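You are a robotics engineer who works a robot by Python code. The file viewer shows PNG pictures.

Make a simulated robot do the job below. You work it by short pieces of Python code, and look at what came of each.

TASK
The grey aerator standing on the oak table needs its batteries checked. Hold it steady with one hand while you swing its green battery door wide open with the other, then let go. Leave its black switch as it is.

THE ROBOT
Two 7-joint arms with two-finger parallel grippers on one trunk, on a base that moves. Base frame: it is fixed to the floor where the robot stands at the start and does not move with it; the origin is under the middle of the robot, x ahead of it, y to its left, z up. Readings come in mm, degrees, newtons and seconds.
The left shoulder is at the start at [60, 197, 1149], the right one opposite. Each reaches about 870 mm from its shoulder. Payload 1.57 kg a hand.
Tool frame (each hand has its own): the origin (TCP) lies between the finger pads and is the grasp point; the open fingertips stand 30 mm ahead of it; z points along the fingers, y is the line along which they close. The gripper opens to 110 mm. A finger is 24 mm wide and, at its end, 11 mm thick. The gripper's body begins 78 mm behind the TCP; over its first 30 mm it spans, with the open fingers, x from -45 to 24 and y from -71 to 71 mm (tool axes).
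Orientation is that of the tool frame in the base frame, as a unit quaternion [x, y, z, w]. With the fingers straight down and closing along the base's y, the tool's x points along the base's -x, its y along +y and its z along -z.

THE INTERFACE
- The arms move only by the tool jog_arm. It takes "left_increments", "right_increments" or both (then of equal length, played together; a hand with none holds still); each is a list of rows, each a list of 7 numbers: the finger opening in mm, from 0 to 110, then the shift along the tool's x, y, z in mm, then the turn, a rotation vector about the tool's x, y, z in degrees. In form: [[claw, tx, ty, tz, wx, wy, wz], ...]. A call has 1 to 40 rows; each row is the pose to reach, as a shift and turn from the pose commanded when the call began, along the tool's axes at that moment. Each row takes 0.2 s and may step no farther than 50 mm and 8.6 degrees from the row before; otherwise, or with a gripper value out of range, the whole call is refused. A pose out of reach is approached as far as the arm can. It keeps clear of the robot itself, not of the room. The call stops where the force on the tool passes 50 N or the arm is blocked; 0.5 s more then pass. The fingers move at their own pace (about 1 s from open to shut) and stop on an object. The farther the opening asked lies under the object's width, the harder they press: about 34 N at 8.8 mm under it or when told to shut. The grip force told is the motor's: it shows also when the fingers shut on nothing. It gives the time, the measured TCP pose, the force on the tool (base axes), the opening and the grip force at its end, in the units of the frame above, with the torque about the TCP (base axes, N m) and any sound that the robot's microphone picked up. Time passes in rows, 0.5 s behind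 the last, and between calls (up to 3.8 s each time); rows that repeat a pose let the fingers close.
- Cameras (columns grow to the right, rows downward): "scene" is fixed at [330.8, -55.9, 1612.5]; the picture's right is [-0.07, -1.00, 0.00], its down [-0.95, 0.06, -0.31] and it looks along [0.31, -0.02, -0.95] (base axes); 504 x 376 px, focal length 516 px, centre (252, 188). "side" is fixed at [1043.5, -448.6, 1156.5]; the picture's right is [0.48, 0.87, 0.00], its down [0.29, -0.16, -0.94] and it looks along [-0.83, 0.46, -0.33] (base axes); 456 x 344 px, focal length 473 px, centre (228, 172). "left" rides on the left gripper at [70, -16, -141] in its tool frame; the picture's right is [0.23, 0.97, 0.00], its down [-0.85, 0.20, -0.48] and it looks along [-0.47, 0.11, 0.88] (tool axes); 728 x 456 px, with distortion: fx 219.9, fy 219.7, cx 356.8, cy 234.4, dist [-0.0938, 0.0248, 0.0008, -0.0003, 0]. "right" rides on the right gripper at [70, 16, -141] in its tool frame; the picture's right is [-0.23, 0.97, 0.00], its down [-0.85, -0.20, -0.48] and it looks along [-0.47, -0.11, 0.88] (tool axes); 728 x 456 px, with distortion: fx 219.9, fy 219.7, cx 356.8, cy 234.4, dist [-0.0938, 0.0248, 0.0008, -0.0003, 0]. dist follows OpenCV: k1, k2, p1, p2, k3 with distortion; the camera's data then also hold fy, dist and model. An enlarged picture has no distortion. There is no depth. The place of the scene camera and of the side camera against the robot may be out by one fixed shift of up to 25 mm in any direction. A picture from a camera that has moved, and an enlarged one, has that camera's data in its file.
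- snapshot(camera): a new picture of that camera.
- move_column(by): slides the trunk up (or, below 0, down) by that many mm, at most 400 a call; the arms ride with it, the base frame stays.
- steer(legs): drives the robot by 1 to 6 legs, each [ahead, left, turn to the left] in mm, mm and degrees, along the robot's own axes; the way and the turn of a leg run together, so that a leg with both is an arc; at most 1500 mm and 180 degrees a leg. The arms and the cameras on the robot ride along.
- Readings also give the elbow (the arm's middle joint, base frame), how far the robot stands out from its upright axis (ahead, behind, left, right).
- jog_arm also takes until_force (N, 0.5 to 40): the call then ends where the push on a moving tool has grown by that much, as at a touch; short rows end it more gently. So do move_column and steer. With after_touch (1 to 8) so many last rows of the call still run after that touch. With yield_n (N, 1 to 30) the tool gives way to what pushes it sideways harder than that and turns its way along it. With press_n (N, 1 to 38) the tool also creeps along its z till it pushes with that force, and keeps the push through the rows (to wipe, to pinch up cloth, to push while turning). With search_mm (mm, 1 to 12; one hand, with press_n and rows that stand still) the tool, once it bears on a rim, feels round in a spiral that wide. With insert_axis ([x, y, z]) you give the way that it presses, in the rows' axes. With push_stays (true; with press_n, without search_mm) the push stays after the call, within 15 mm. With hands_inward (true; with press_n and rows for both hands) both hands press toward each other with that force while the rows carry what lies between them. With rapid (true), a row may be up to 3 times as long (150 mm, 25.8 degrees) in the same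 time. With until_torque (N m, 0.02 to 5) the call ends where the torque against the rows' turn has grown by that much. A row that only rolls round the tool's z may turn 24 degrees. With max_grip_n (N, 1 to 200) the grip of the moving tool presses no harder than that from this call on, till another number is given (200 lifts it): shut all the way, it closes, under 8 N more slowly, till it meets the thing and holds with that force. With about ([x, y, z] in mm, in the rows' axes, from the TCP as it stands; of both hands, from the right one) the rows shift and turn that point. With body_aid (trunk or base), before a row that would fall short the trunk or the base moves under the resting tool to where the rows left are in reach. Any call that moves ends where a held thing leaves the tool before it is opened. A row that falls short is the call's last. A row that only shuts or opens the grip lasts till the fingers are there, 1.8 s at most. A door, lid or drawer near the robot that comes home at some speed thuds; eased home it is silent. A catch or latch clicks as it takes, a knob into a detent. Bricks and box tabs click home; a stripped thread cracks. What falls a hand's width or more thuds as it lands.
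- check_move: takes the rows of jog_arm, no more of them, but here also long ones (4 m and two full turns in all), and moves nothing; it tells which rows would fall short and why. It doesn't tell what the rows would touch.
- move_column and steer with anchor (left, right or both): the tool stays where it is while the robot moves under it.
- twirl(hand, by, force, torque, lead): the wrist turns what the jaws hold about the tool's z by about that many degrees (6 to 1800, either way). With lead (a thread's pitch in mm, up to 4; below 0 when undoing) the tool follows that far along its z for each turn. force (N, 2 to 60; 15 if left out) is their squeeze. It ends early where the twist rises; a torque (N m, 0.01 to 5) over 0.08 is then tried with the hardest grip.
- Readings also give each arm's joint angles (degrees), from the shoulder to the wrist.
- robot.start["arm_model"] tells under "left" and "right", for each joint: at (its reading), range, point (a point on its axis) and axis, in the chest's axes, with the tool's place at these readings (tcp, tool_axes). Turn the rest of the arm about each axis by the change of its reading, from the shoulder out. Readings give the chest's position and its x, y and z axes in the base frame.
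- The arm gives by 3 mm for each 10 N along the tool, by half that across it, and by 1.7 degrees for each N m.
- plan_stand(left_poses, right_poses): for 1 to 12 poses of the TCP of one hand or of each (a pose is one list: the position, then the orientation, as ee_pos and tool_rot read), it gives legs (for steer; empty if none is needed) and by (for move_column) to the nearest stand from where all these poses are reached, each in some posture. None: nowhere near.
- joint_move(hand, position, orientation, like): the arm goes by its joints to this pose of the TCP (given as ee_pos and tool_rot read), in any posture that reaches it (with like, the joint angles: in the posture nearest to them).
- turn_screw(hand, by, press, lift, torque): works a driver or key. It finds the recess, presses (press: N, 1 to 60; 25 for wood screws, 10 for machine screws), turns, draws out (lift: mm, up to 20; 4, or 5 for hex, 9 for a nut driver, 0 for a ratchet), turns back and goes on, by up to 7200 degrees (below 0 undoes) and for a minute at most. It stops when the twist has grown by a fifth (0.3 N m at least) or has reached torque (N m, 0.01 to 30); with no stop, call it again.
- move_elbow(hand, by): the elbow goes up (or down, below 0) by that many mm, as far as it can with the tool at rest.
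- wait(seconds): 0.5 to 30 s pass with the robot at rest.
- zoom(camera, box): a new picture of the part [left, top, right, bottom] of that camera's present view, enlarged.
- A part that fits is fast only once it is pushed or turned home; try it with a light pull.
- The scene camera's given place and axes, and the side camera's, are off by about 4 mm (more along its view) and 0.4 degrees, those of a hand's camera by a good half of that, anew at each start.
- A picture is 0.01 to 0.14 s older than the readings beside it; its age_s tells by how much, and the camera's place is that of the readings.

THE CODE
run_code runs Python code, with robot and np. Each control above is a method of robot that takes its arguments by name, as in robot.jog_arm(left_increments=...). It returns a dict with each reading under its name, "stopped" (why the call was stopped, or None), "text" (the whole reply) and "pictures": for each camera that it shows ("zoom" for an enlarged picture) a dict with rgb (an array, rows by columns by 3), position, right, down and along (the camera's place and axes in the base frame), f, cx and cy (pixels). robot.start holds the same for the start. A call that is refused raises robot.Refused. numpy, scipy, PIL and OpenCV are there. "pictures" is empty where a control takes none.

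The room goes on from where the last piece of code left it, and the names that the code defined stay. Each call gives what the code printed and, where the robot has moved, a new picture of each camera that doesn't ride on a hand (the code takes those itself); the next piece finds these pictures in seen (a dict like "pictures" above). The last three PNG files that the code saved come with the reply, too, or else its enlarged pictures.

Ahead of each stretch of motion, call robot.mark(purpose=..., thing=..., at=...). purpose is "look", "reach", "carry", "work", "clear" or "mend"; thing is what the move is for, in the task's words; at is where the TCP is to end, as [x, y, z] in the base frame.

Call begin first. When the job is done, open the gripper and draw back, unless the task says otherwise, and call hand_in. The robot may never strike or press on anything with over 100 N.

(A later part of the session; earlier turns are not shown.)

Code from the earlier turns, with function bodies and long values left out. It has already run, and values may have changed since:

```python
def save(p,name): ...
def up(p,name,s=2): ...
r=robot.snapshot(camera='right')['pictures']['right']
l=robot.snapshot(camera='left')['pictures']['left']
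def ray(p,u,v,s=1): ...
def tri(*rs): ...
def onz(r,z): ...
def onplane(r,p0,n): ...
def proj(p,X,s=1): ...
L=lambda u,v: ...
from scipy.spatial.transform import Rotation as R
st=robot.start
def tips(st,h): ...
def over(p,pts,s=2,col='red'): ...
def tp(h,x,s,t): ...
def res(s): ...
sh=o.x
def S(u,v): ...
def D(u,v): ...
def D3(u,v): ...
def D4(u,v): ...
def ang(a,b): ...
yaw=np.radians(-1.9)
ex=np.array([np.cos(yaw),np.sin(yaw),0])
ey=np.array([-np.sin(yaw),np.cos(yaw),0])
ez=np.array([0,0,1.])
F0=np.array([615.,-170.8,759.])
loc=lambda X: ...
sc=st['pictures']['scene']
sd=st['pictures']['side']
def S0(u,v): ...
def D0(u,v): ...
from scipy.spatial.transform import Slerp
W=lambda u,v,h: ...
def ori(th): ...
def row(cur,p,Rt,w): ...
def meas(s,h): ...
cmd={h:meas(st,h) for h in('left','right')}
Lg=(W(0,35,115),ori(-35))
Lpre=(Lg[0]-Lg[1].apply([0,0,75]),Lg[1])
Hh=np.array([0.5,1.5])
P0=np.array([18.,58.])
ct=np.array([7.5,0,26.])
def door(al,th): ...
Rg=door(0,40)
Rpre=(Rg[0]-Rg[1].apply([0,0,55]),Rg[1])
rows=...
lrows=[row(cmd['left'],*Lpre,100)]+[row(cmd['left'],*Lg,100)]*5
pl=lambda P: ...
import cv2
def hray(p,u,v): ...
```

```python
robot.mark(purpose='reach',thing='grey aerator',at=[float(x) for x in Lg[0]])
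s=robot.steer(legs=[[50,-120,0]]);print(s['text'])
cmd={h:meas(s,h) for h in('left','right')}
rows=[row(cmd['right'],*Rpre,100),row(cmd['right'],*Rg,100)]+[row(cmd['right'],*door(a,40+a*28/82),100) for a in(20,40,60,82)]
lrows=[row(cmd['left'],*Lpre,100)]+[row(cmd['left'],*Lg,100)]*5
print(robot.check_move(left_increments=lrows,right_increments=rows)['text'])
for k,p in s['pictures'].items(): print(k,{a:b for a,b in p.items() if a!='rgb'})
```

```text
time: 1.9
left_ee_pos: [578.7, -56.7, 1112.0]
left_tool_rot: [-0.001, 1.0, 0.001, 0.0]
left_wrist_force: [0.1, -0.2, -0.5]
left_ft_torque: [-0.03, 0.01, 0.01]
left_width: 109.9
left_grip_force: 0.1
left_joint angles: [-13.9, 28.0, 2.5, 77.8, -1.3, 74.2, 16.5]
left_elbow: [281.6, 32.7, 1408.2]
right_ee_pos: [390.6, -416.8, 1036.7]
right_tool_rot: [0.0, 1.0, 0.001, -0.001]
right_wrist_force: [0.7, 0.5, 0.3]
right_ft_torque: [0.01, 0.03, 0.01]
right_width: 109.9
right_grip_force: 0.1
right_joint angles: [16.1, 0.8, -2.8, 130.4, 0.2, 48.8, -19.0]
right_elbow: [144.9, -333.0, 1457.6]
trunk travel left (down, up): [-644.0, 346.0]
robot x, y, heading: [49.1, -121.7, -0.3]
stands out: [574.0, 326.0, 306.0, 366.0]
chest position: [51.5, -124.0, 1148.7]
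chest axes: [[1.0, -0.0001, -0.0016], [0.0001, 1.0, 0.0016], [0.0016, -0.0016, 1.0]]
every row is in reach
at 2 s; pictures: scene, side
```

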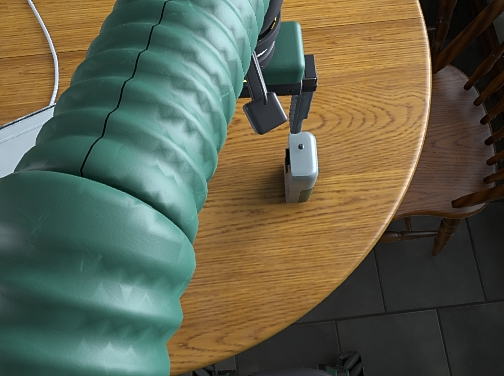

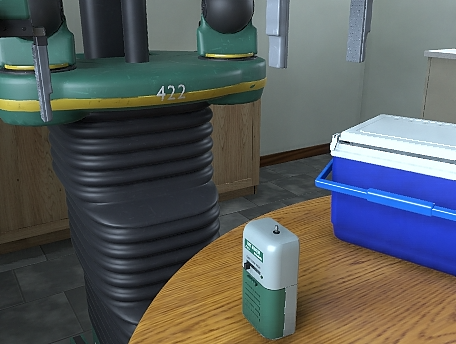

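```python
def path(a,b,n,ease=True):
    sl=Slerp([0,1],R.concatenate([a[1],b[1]]));out=[]
    for i in range(1,n+1):
        t=i/n
        if ease:t=0.35*t+0.65*(3*t*t-2*t**3)
        t=min(t,1.);out.append((a[0]+(b[0]-a[0])*t,sl(t)))
    return out
def mk(h,ps,w):
    ws=w if hasattr(w,'__len__') else [w]*len(ps)
    return [row(cmd[h],p,q,x) for (p,q),x in zip(ps,ws)]
lr=mk('left',path(cmd['left'],Lpre,17),104);rr=mk('right',path(cmd['right'],Rpre,17),100)
c=robot.check_move(left_increments=lr,right_increments=rr)['text'];print(c)
if 'every row' in c:
    robot.mark(purpose='reach',thing='grey aerator and its green battery door',at=[float(x) for x in Lpre[0]])
    s=robot.jog_arm(left_increments=lr,right_increments=rr);print(s['text'])
    cmd['left']=Lpre;cmd['right']=Rpre
    l1=robot.snapshot(camera='left')['pictures']['left'];r1=robot.snapshot(camera='right')['pictures']['right']
    up(l1,'a.png',1.5);up(r1,'b.png',1.5)
```

```text
every row is in reach
time: 6.5
left_ee_pos: [615.5, -92.1, 936.2]
left_tool_rot: [0.684, 0.664, -0.219, 0.21]
left_wrist_force: [0.7, 0.7, -0.5]
left_ft_torque: [0.02, 0.02, 0.01]
left_width: 104.0
left_grip_force: 0.1
left_joint angles: [20.7, 56.1, 37.3, 83.6, 6.9, 46.5, -94.3]
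left_elbow: [374.3, 153.3, 1295.7]
right_ee_pos: [614.4, -209.6, 876.4]
right_tool_rot: [0.675, 0.653, 0.245, -0.238]
right_wrist_force: [-0.1, 0.7, 0.3]
right_ft_torque: [0.01, 0.02, -0.03]
right_width: 100.0
right_grip_force: 0.0
right_joint angles: [8.2, 57.3, 4.3, 84.9, 48.2, 52.5, 50.9]
right_elbow: [387.4, -355.9, 1287.6]
left joints allow a turn about the tool's z of: [120.0, -300.0]
right joints allow a turn about the tool's z of: [130.0, -290.0]
trunk travel left (down, up): [-644.0, 346.0]
robot x, y, heading: [49.1, -121.2, -0.3]
stands out: [637.0, 326.0, 346.0, 306.0]
chest position: [52.7, -121.9, 1148.8]
chest axes: [[1.0, 0.0, -0.0029], [0.0, 1.0, 0.0001], [0.0029, -0.0001, 1.0]]
at 6 s; pictures: scene, side, a.png, b.png
```

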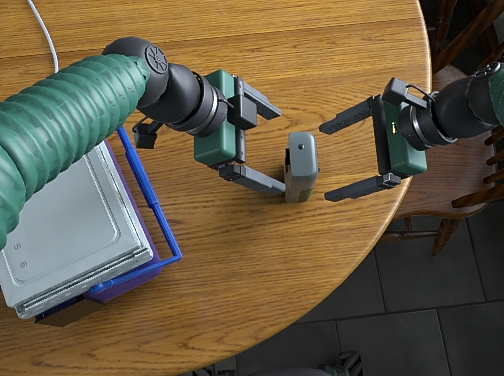

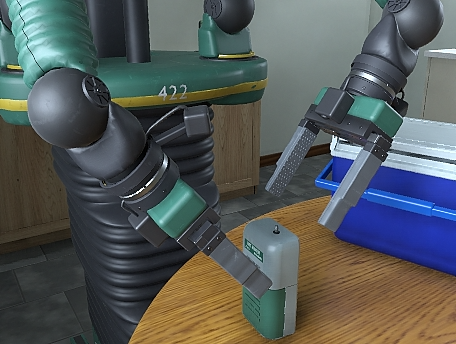

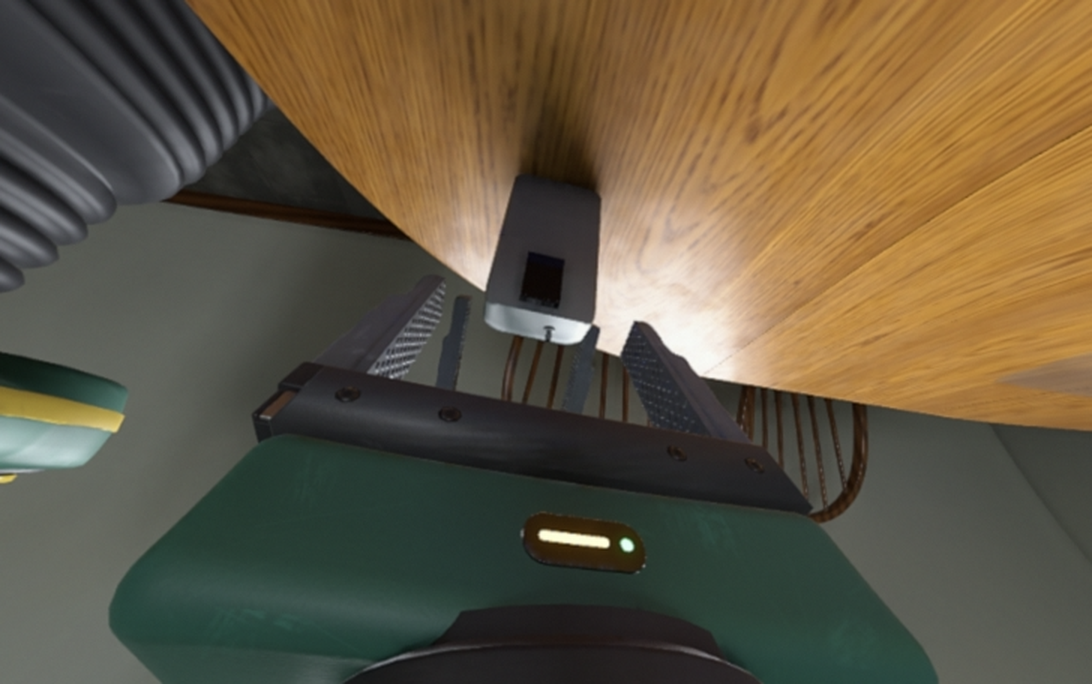

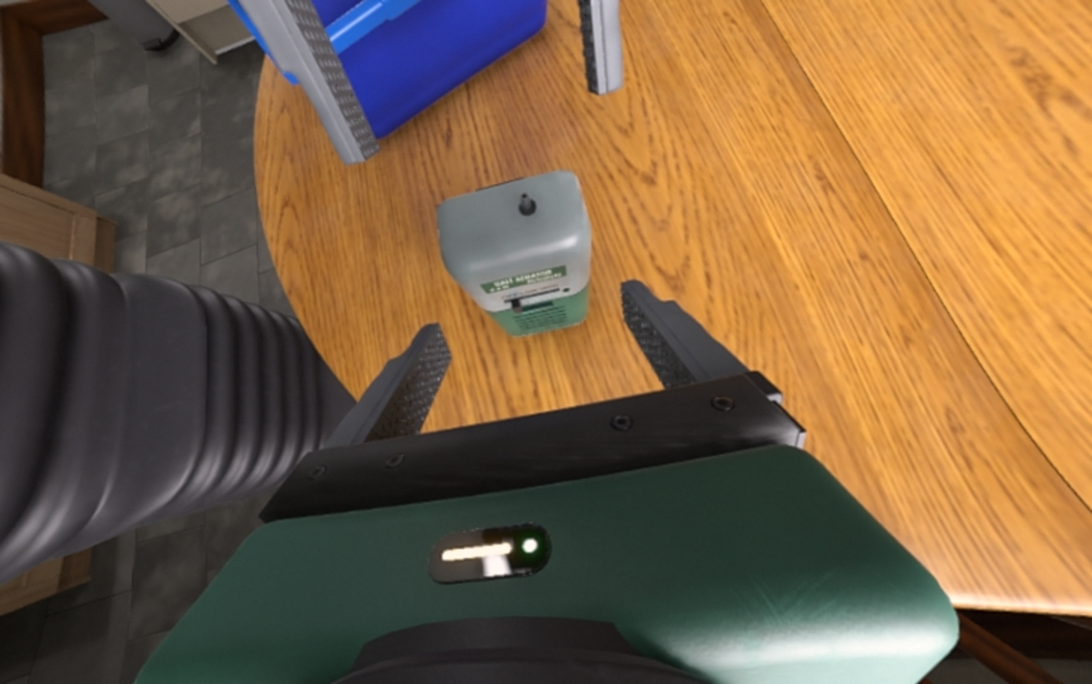

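```python
zl1=robot.zoom(camera='left',box=[295,105,430,240])['pictures']['zoom'];zr1=robot.zoom(camera='right',box=[280,102,410,232])['pictures']['zoom']
pts=[np.array([628.1,-147.6,903]),np.array([628.2,-147.7,894.7]),W(-23.1,0,103.6),W(21.5,0,103.9),W(21.5,0,117),W(-17.5,0,89),W(17,0,89),W(-10.7,-3.5,70),W(10.7,-3.5,70),W(-21,0,1),W(21,0,1)]+[W(u,v,h) for u in(-37.5,37.5) for v in(23,41) for h in(0,72)]
over(zl1,pts,2).save('a.png');over(zr1,pts,2).save('b.png')
```

```text
at 6 s; pictures: a.png, b.png
```

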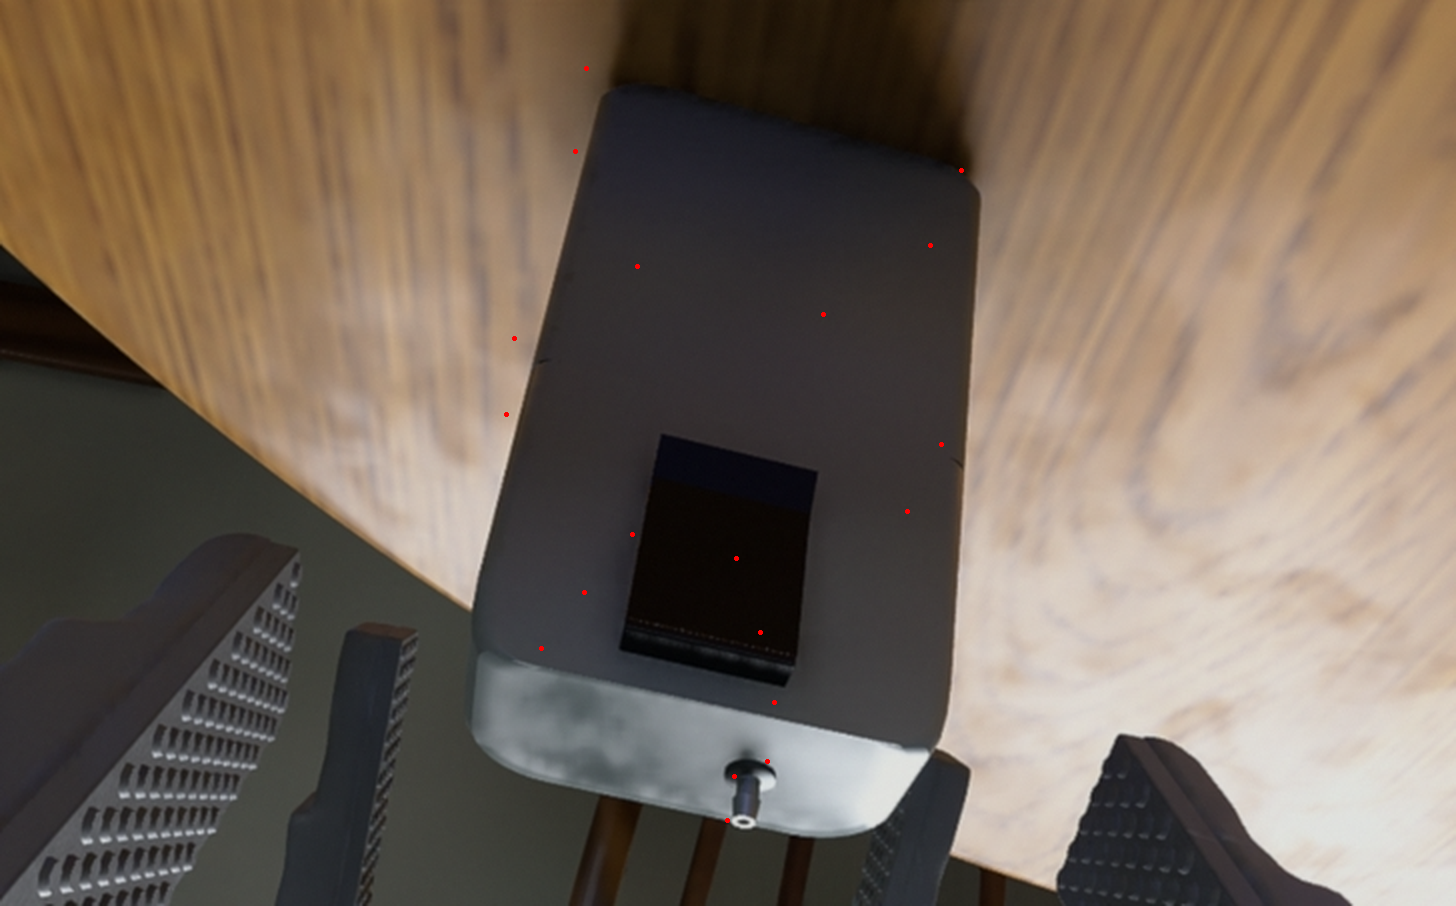

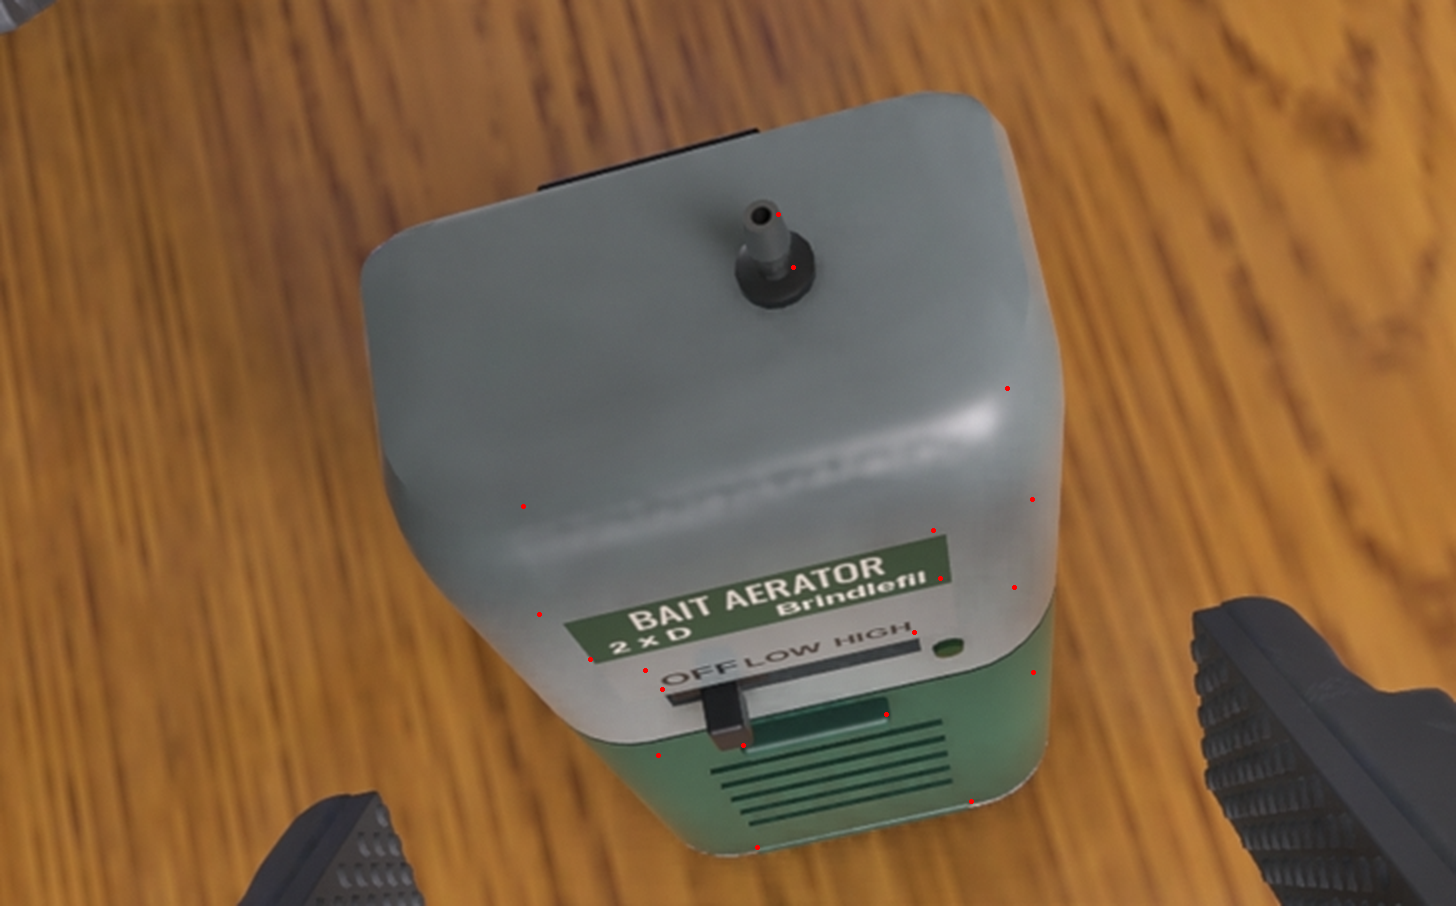

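```python
def tpp(s,h,x,sg,t=0,z=30):
    p,q=meas(s,h);return p+q.apply([x,sg*(s[h+'_width']/2+t),z])
for sg,uv in((-1,(299,548)),(1,(1118,735))): print('L',np.array(proj(zl1,tpp(s,'left',12,sg),2)),uv)
for sg,uv in((-1,(377,792)),(1,(1194,612))): print('R',np.array(proj(zr1,tpp(s,'right',12,sg),2)),uv)
print(zl1['f'],zr1['f'])
L1=lambda u,v:ray(zl1,u,v,2);R1=lambda u,v:ray(zr1,u,v,2)
print('nozzle',tri(L1(743,821),R1(761,215)))
for uv in[(661,434),(818,471),(620,649),(787,686)]: print('clip',loc(onplane(L1(*uv),W(0,44,0),ey)))
for uv in[(536,364),(963,468)]: print('side',loc(onplane(L1(*uv),W(0,36,0),ey)))
for a,b in[((593,663),(143,83)),((951,582),(351,264)),((946,535),(354,152)),((666,697),(166,222)),((920,639),(325,368))]:
    X,e=tri(R1(*a),D4(*b));print('front',loc(X),e)
for a,b in[((762,853),(159,386)),((972,806),(330,584))]:
    X,e=tri(R1(*a),D3(*b));print('hinge',loc(X),e)
print(loc(meas(s,'left')[0]),loc(Lpre[0]),loc(meas(s,'right')[0]),loc(Rpre[0]))
for uv in [(250,437),(320,507),(350,535),(400,563),(450,572),(500,571),(550,561),(615,543),(740,502)]: print('seam',loc(onz(D4(*uv),759+72)))
```

```text
L [286.5 548.3] (299, 548)
L [1078.6   725.86] (1118, 735)
R [407.19 784.94] (377, 792)
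R [1199.03  608.84] (1194, 612)
707.5 731.6
nozzle (array([ 628.38, -146.84,  903.03]), [np.float64(2.0), np.float64(2.0)])
clip [-10.52  44.    87.66]
clip [15.99 44.   87.37]
clip [-10.41  44.   130.69]
clip [ 15.36  44.   130.54]
side [-33.47  36.    71.42]
side [43.29 36.   71.04]
front [-22.78  -0.4  103.77] [np.float64(0.2), np.float64(0.2)]
front [ 22.63  -0.88 104.6 ] [np.float64(0.2), np.float64(0.2)]
front [ 22.77  -1.02 117.8 ] [np.float64(0.2), np.float64(0.2)]
front [-17.04  -0.78  89.2 ] [np.float64(0.5), np.float64(0.5)]
front [17.66 -0.86 89.46] [np.float64(0.4), np.float64(0.4)]
hinge [-19.98  -1.25   2.5 ] [np.float64(0.5), np.float64(0.5)]
hinge [20.92 -0.72  1.57] [np.float64(0.3), np.float64(0.3)]
[ -2.11  78.67 177.2 ] [ -0.    78.02 176.44] [  0.69 -38.8  117.4 ] [  0.   -39.81 115.23]
seam [ 1.52  0.1  72.  ]
seam [16.86 -0.16 72.  ]
seam [22.91 -0.07 72.  ]
seam [29.8   1.89 72.  ]
seam [33.61  5.67 72.  ]
seam [35.84 10.43 72.  ]
seam [36.66 16.1  72.  ]
seam [36.96 24.06 72.  ]
seam [36.51 40.33 72.  ]
at 6 s; pictures: none, as the robot has not moved
```

```python
Lg=(W(2.3,35,114),ori(-35))
ps=path(cmd['left'],Lg,6)
lr=mk('left',ps,[104,104,100,96,92,88])+mk('left',[Lg],[0])
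robot.mark(purpose='reach',thing='grey aerator',at=[float(x) for x in Lg[0]])
s=robot.jog_arm(left_increments=lr,max_grip_n=28);print(s['text']);cmd['left']=Lg
zr2=robot.zoom(camera='right',box=[280,102,410,232])['pictures']['zoom'];over(zr2,pts,2).save('b.png')
print(loc(meas(s,'left')[0]),loc(meas(s,'right')[0]))
```

```text
time: 8.9
left_ee_pos: [616.9, -135.4, 874.3]
left_tool_rot: [0.686, 0.662, -0.218, 0.209]
left_wrist_force: [-1.3, -0.5, 0.5]
left_ft_torque: [-0.07, -0.03, -0.02]
left_width: 75.4
left_grip_force: 27.7
left_joint angles: [14.3, 64.5, 35.6, 80.2, 5.3, 39.9, -93.5]
left_elbow: [397.9, 127.8, 1255.4]
right_ee_pos: [613.4, -211.3, 877.7]
right_tool_rot: [0.675, 0.653, 0.245, -0.239]
right_wrist_force: [0.6, 0.4, 0.2]
right_ft_torque: [-0.01, 0.0, 0.02]
right_width: 100.0
right_grip_force: 0.1
right_joint angles: [8.3, 57.3, 4.3, 84.8, 48.1, 52.7, 50.9]
right_elbow: [386.2, -358.3, 1286.3]
left joints allow a turn about the tool's z of: [110.0, -300.0]
trunk travel left (down, up): [-644.0, 346.0]
robot x, y, heading: [49.0, -121.2, -0.3]
stands out: [630.0, 326.0, 322.0, 307.0]
chest position: [52.7, -122.3, 1148.9]
chest axes: [[1.0, -0.0001, -0.0029], [0.0001, 1.0, 0.0005], [0.0029, -0.0005, 1.0]]
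[  0.73  35.44 115.3 ] [ -0.26 -40.53 118.7 ]
at 9 s; pictures: scene, side, b.png
```

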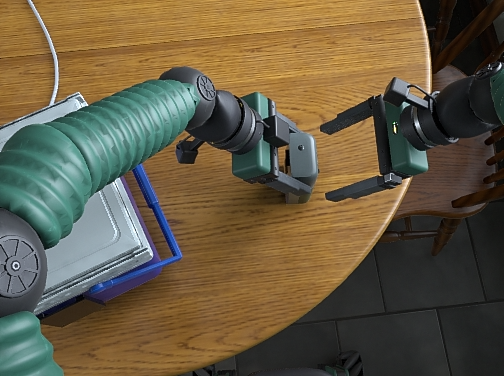

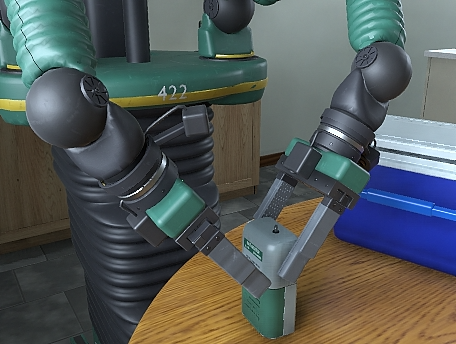

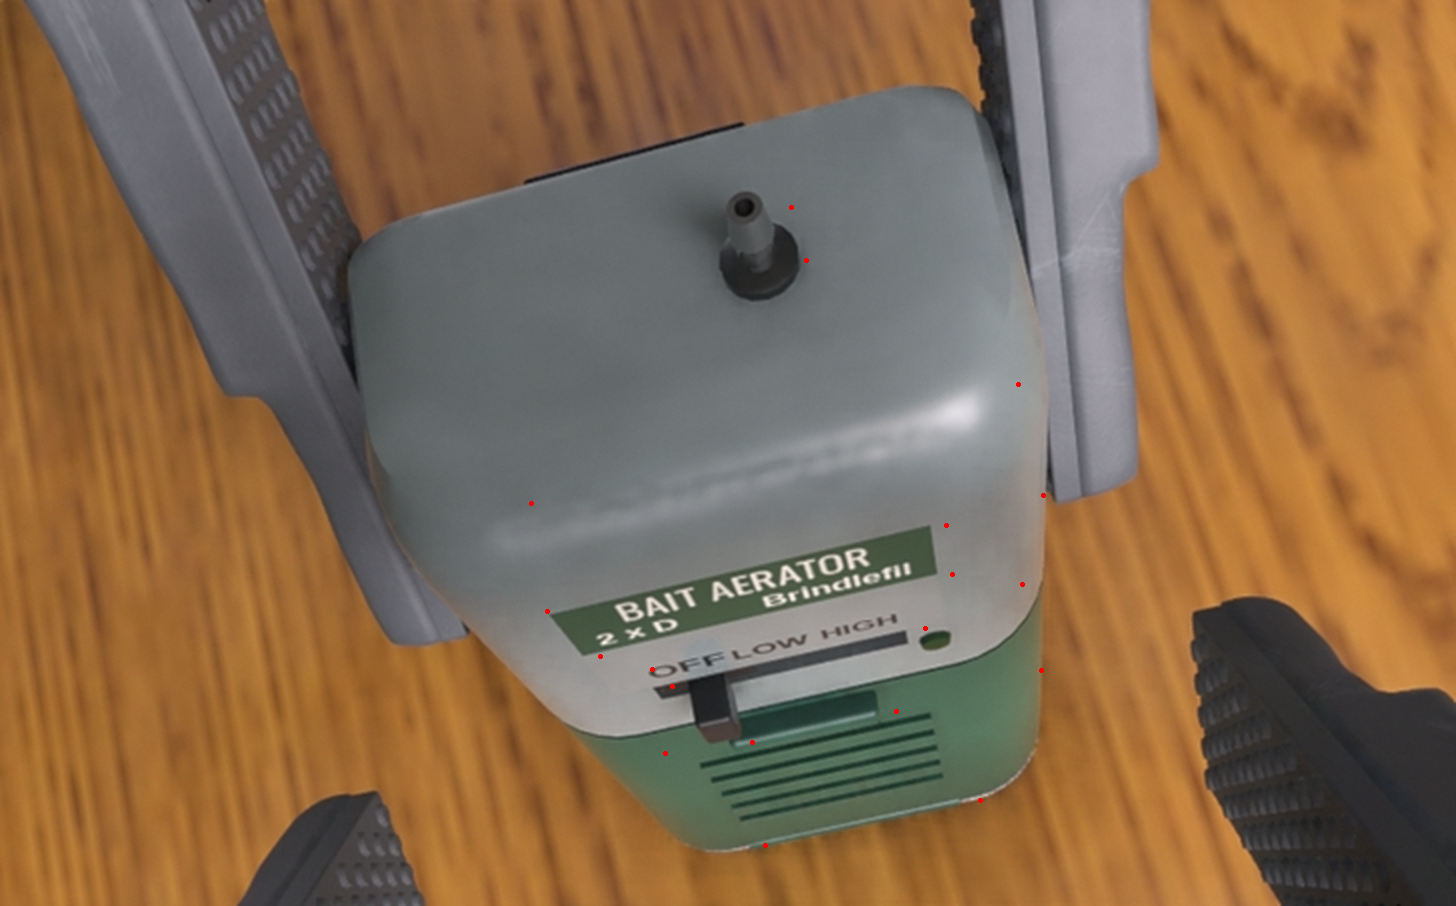

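```python
P0=np.array([17.,57.])
Rg=door(0,40);Rg=(Rg[0]+0.4*ex,Rg[1])
rr=mk('right',path(cmd['right'],Rg,6),[98,95,92,88,86,84])
c=robot.check_move(right_increments=rr)['text'];print(c)
if 'every row' in c:
    robot.mark(purpose='reach',thing='green battery door',at=[float(x) for x in Rg[0]])
    s=robot.jog_arm(right_increments=rr);print(s['text']);cmd['right']=Rg
    print(loc(meas(s,'right')[0]),loc(Rg[0]),loc(tpp(s,'right',12,1)))
    zr3=robot.zoom(camera='right',box=[270,130,450,270])['pictures']['zoom'];up(zr3,'a.png',1.5)
    zd3=robot.zoom(camera='side',box=[232,255,322,344])['pictures']['zoom'];up(zd3,'b.png',2)
    zs3=robot.zoom(camera='scene',box=[265,160,345,220])['pictures']['zoom'];up(zs3,'c.png',2)
```

```text
every row is in reach
time: 10.5
left_ee_pos: [616.9, -135.2, 874.3]
left_tool_rot: [0.686, 0.662, -0.218, 0.209]
left_wrist_force: [-0.7, -0.8, 3.2]
left_ft_torque: [-0.11, -0.01, -0.04]
left_width: 75.4
left_grip_force: 27.0
left_joint angles: [14.4, 64.5, 35.6, 80.2, 5.3, 39.9, -93.6]
left_elbow: [397.9, 127.8, 1255.4]
right_ee_pos: [615.6, -175.7, 833.7]
right_tool_rot: [0.674, 0.654, 0.246, -0.239]
right_wrist_force: [0.5, -0.3, -0.2]
right_ft_torque: [0.01, -0.01, -0.03]
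right_width: 84.1
right_grip_force: 0.0
right_joint angles: [5.7, 63.7, 6.3, 81.9, 49.9, 47.9, 49.9]
right_elbow: [403.2, -343.8, 1256.2]
right joints allow a turn about the tool's z of: [130.0, -290.0]
trunk travel left (down, up): [-644.0, 346.0]
robot x, y, heading: [49.0, -121.2, -0.3]
stands out: [627.0, 326.0, 322.0, 305.0]
chest position: [52.7, -122.3, 1148.8]
chest axes: [[1.0, -0.0001, -0.0029], [0.0001, 1.0, 0.0004], [0.0029, -0.0004, 1.0]]
[ 0.76 -4.88 74.7 ] [ 0.4  -5.46 72.1 ] [42.71 23.77 59.48]
at 10 s; pictures: scene, side, a.png, b.png, c.png
```

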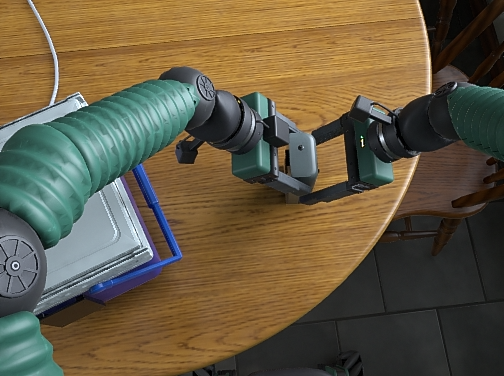

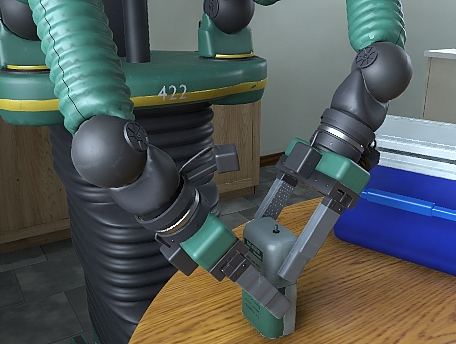

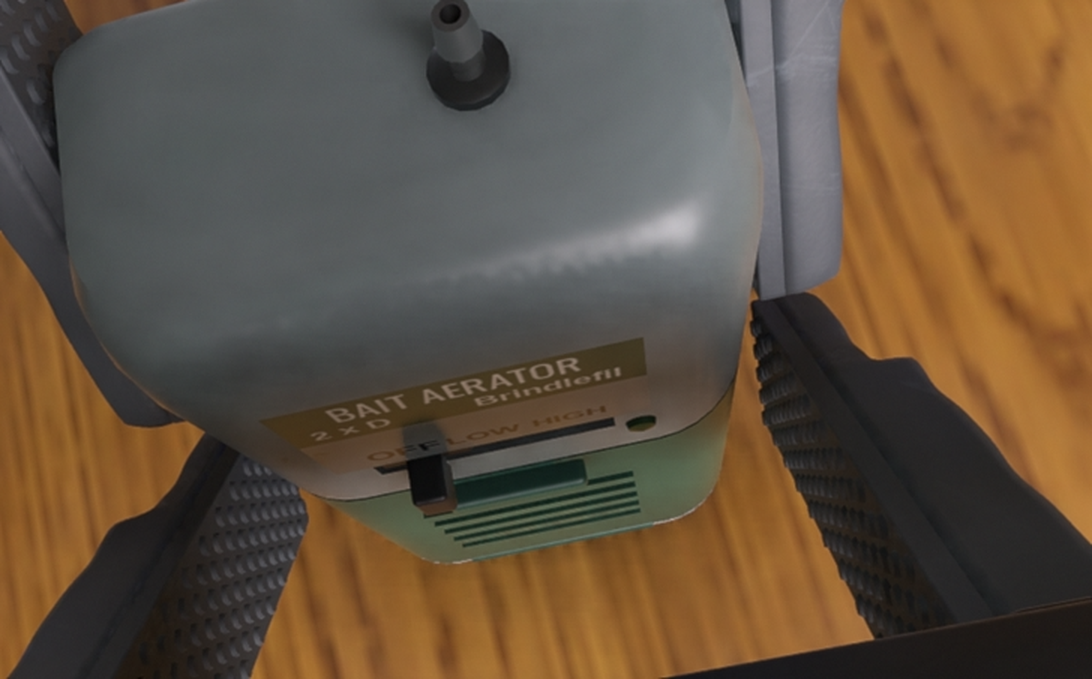

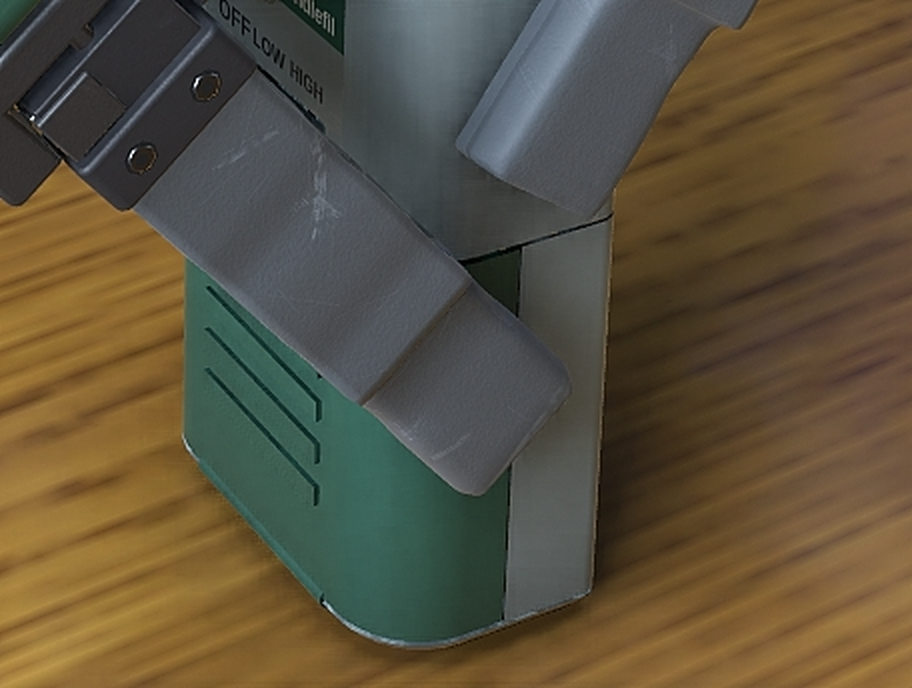

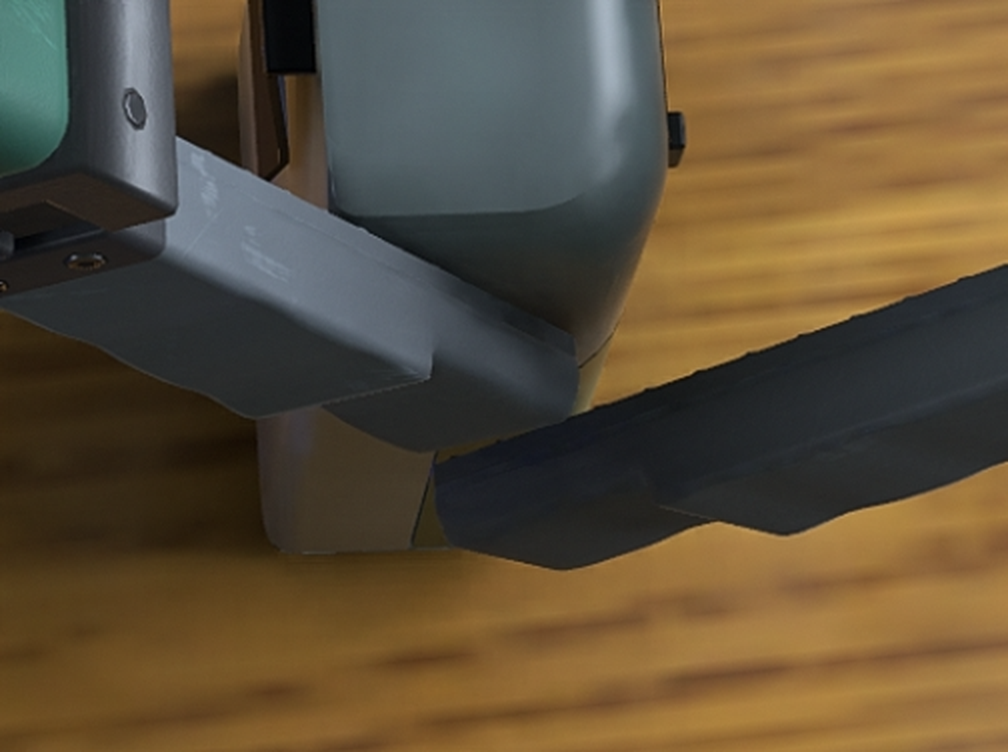

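```python
def D5(u,v):
    a,d=ray(zd3,u,v,2);return a+sh,d
def S5(u,v):
    a,d=ray(zs3,u,v,2);return a+sh,d
R3=lambda u,v:ray(zr3,u,v,1.5)
T=[tpp(s,'right',x,sg,t)-sh for x in(-12,12) for sg in(-1,1) for t in(0,11)]+[tpp(s,'left',x,sg,t)-sh for x in(-12,12) for sg in(-1,1) for t in(0,11)]
over(zd3,T).save('a.png');over(zs3,T).save('b.png')
for a,b in[((655,523),(323,603)),((470,560),(197,461))]:
    X,e=tri(R3(*a),D5(*b));print('hinge',loc(X),e)
print('seam +',loc(onplane(D5(522,245),W(38.5,0,0),ex)),loc(onplane(D5(503,620),W(38.5,0,0),ex)))
print('seam -',loc(onplane(S5(436,452),W(-37,0,0),ex)),loc(onplane(S5(412,546),W(-37,0,0),ex)),'corner',loc(onplane(S5(435,464),W(-41.3,0,0),ex)))
```

```text
hinge [19.23 -0.85  2.43] [np.float64(0.6), np.float64(0.6)]
hinge [-22.92  -1.06   2.66] [np.float64(0.6), np.float64(0.6)]
seam + [38.5  22.3  74.51] [38.5  22.01  4.54]
seam - [-37.    21.49  43.43] [-37.    20.97   0.05] corner [-41.3   22.65  52.22]
at 10 s; pictures: a.png, b.png
```

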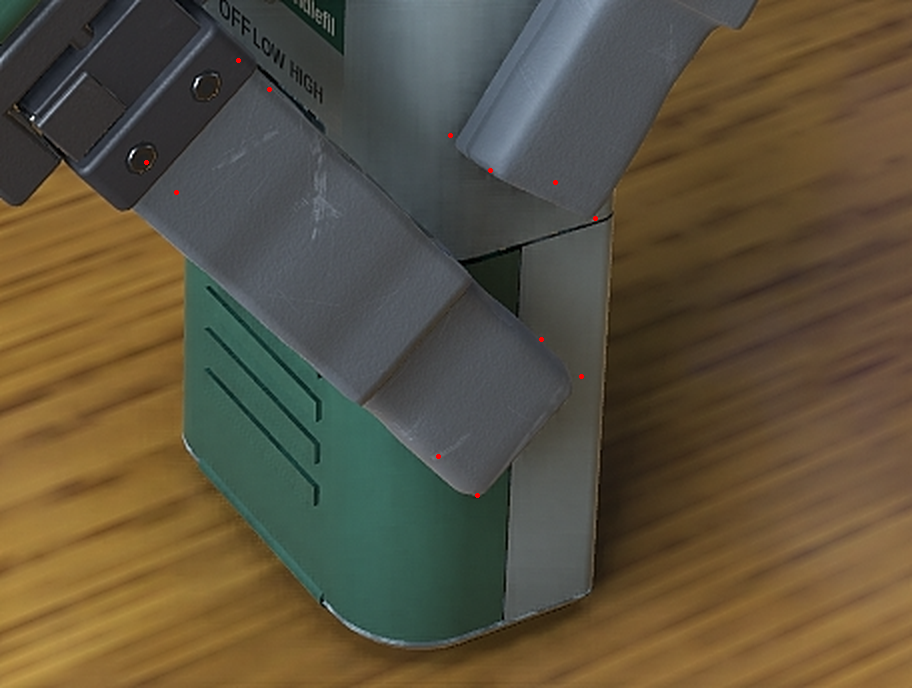

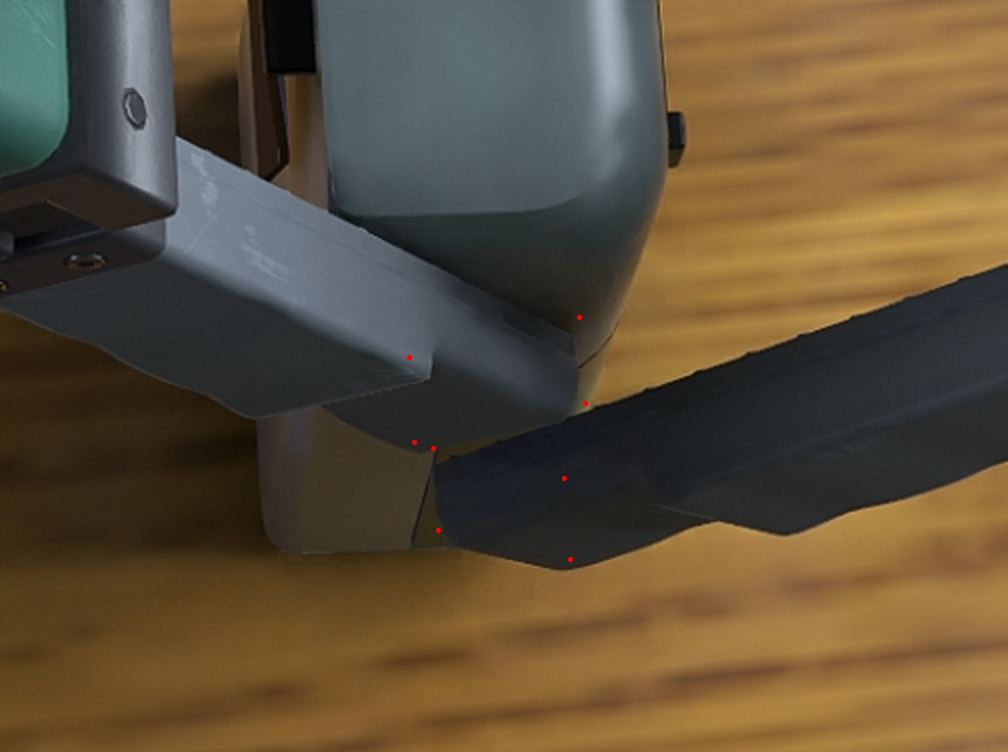

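```python
P0=np.array([15.,57.]);Hh=np.array([-1.0,-0.6])
def dp(a):
    p,q=door(a,40+min(a,60)*22/60);return p+0.0*ex,q
def brief(s):
    print({k:s[k] for k in s if k in('stopped','time','left_wrist_force','right_wrist_force','right_ft_torque','left_ft_torque','left_width','right_width','right_grip_force') or 'sound' in k}, loc(meas(s,'right')[0]),loc(meas(s,'left')[0]))
robot.mark(purpose='reach',thing='green battery door',at=[float(x) for x in dp(0)[0]])
s=robot.jog_arm(right_increments=mk('right',[dp(0),dp(0)],[80,0]),max_grip_n=14);cmd['right']=dp(0);brief(s)
if 70<s['right_width']<79 and not s['stopped']:
    robot.mark(purpose='work',thing='green battery door',at=[float(x) for x in dp(24)[0]])
    s=robot.jog_arm(right_increments=mk('right',[dp(a) for a in(2,4.5,7,10,13,16.5,20,24)],0),until_force=25);print(s['text']);brief(s)
    if not s['stopped']: cmd['right']=dp(24)
    print(loc(dp(24)[0]))
zr3=robot.zoom(camera='right',box=[270,110,450,270])['pictures']['zoom'];up(zr3,'a.png',1.5)
zd3=robot.zoom(camera='side',box=[205,245,322,344])['pictures']['zoom'];up(zd3,'b.png',2)
```

```text
{'stopped': None, 'time': 11.3, 'left_wrist_force': [-0.7, -0.4, 2.2], 'left_ft_torque': [-0.06, -0.02, -0.01], 'left_width': 75.4, 'right_wrist_force': [0.4, 0.3, 0.5], 'right_ft_torque': [0.09, -0.01, -0.05], 'right_width': 75.9, 'right_grip_force': 12.1} [-0.28 -6.51 74.5 ] [  0.62  35.64 115.3 ]
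time: 13.5
left_ee_pos: [616.1, -136.8, 872.6]
left_tool_rot: [0.686, 0.661, -0.219, 0.21]
left_wrist_force: [0.0, -3.0, 1.1]
left_ft_torque: [-0.26, -0.06, -0.02]
left_width: 75.4
left_grip_force: 26.8
left_joint angles: [14.4, 64.6, 35.8, 80.2, 5.4, 39.9, -93.7]
left_elbow: [397.8, 128.2, 1254.3]
right_ee_pos: [614.2, -202.5, 832.1]
right_tool_rot: [0.653, 0.633, 0.298, -0.291]
right_wrist_force: [1.9, 2.1, 0.1]
right_ft_torque: [0.15, -0.01, -0.01]
right_width: 75.8
right_grip_force: 12.1
right_joint angles: [13.9, 68.4, 9.3, 78.8, 51.6, 54.8, 42.8]
right_elbow: [403.8, -385.9, 1228.8]
right joints allow a turn about the tool's z of: [130.0, -280.0]
trunk travel left (down, up): [-644.0, 346.0]
robot x, y, heading: [49.0, -121.2, -0.3]
stands out: [627.0, 326.0, 322.0, 326.0]
chest position: [52.8, -122.4, 1148.8]
chest axes: [[1.0, 0.0, -0.003], [0.0, 1.0, 0.0005], [0.003, -0.0005, 1.0]]
{'stopped': None, 'time': 13.5, 'left_wrist_force': [0.0, -3.0, 1.1], 'left_ft_torque': [-0.26, -0.06, -0.02], 'left_width': 75.4, 'right_wrist_force': [1.9, 2.1, 0.1], 'right_ft_torque': [0.15, -0.01, -0.01], 'right_width': 75.8, 'right_grip_force': 12.1} [  0.25 -31.71  73.1 ] [ -0.03  34.02 113.6 ]
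[ -0.   -34.31  70.01]
at 13 s; pictures: scene, side, a.png, b.png
```

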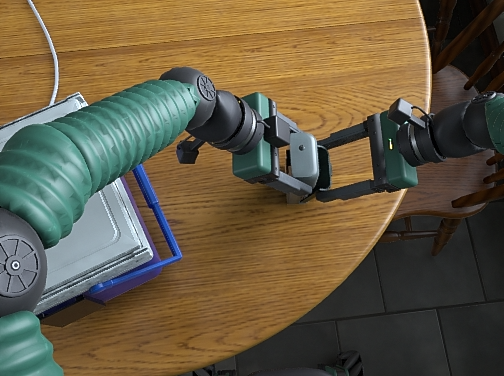

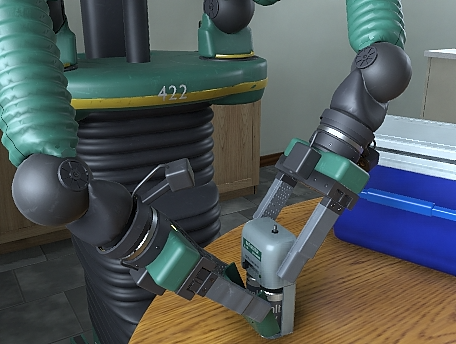

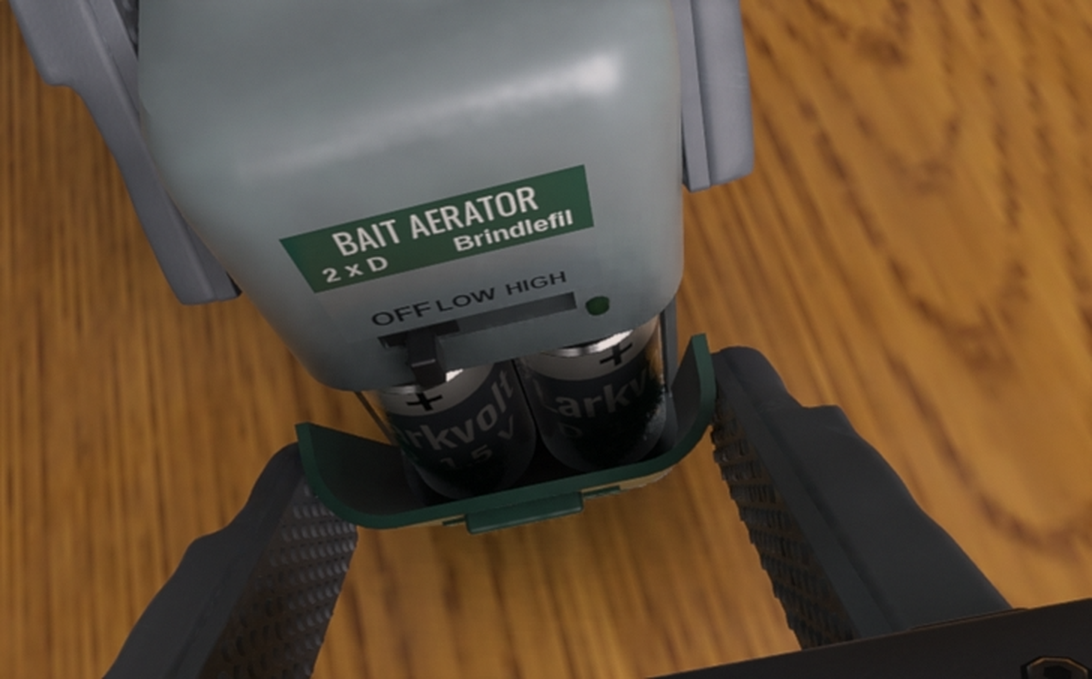

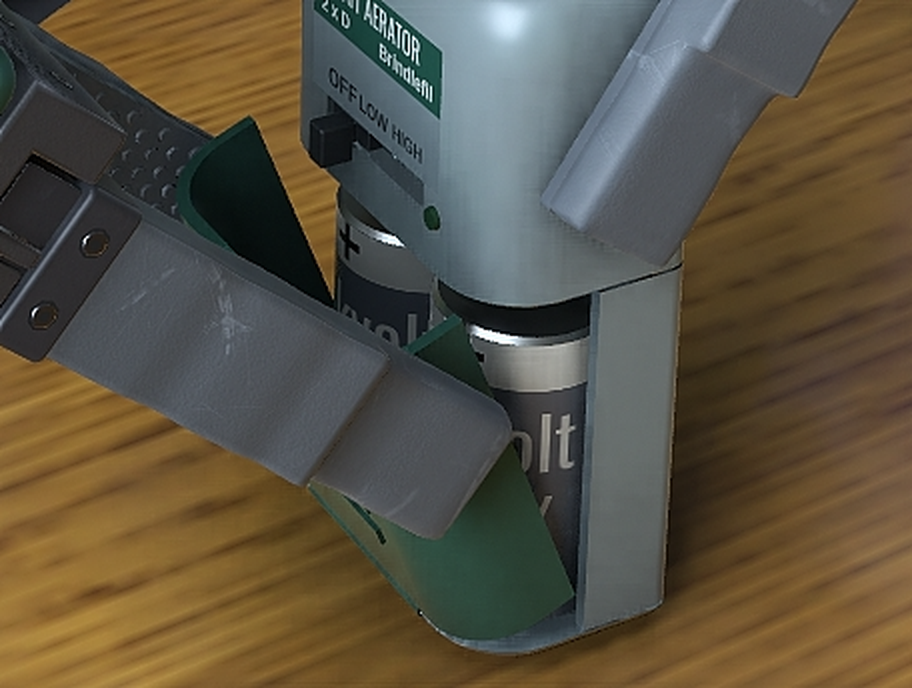

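```python
def dp2(a): return door(a,48.8+(a-24)*18.2/60)
A=list(np.linspace(28,80,14))+[82.5,84]
rr=mk('right',[dp2(a) for a in A],0)
c=robot.check_move(right_increments=rr)['text'];print(c)
if 'every row' in c:
    robot.mark(purpose='work',thing='green battery door',at=[float(x) for x in dp2(84)[0]])
    s=robot.jog_arm(right_increments=rr,until_force=12);print(s['text']);brief(s)
    if not s['stopped']: cmd['right']=dp2(84)
    print(loc(dp2(84)[0]),loc(tpp(s,'right',-12,1)))
zr4=robot.zoom(camera='right',box=[260,80,460,290])['pictures']['zoom'];up(zr4,'a.png',1.5)
zd4=robot.zoom(camera='side',box=[180,245,312,344])['pictures']['zoom'];up(zd4,'b.png',2)
zs4=robot.zoom(camera='scene',box=[270,130,390,220])['pictures']['zoom'];up(zs4,'c.png',2)
```

```text
every row is in reach
time: 17.2
left_ee_pos: [616.0, -137.0, 872.6]
left_tool_rot: [0.688, 0.66, -0.22, 0.209]
left_wrist_force: [-1.0, -1.8, 2.9]
left_ft_torque: [-0.15, -0.02, -0.15]
left_width: 75.4
left_grip_force: 26.9
left_joint angles: [14.3, 64.6, 35.8, 80.0, 5.3, 40.1, -93.8]
left_elbow: [399.7, 128.6, 1255.1]
right_ee_pos: [611.4, -252.5, 785.3]
right_tool_rot: [0.598, 0.579, 0.4, -0.384]
right_wrist_force: [0.7, 1.3, 0.5]
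right_ft_torque: [0.07, -0.03, -0.03]
right_width: 75.8
right_grip_force: 12.5
right_joint angles: [24.2, 90.4, 12.5, 55.5, 51.2, 74.4, 37.2]
right_elbow: [396.8, -438.6, 1114.7]
right joints allow a turn about the tool's z of: [140.0, -240.0]
trunk travel left (down, up): [-644.0, 346.0]
robot x, y, heading: [49.0, -121.2, -0.3]
stands out: [627.0, 326.0, 321.0, 408.0]
chest position: [52.6, -123.8, 1148.1]
chest axes: [[1.0, -0.0001, -0.0028], [0.0001, 1.0, 0.0007], [0.0028, -0.0007, 1.0]]
{'stopped': None, 'time': 17.2, 'left_wrist_force': [-1.0, -1.8, 2.9], 'left_ft_torque': [-0.15, -0.02, -0.15], 'left_width': 75.4, 'right_wrist_force': [0.7, 1.3, 0.5], 'right_ft_torque': [0.07, -0.03, -0.03], 'right_width': 75.8, 'right_grip_force': 12.5} [ -0.89 -81.77  26.3 ] [ -0.12  33.81 113.6 ]
[ -0.   -83.48  24.59] [ 37.14 -58.78   3.82]
at 17 s; pictures: scene, side, a.png, b.png, c.png
```

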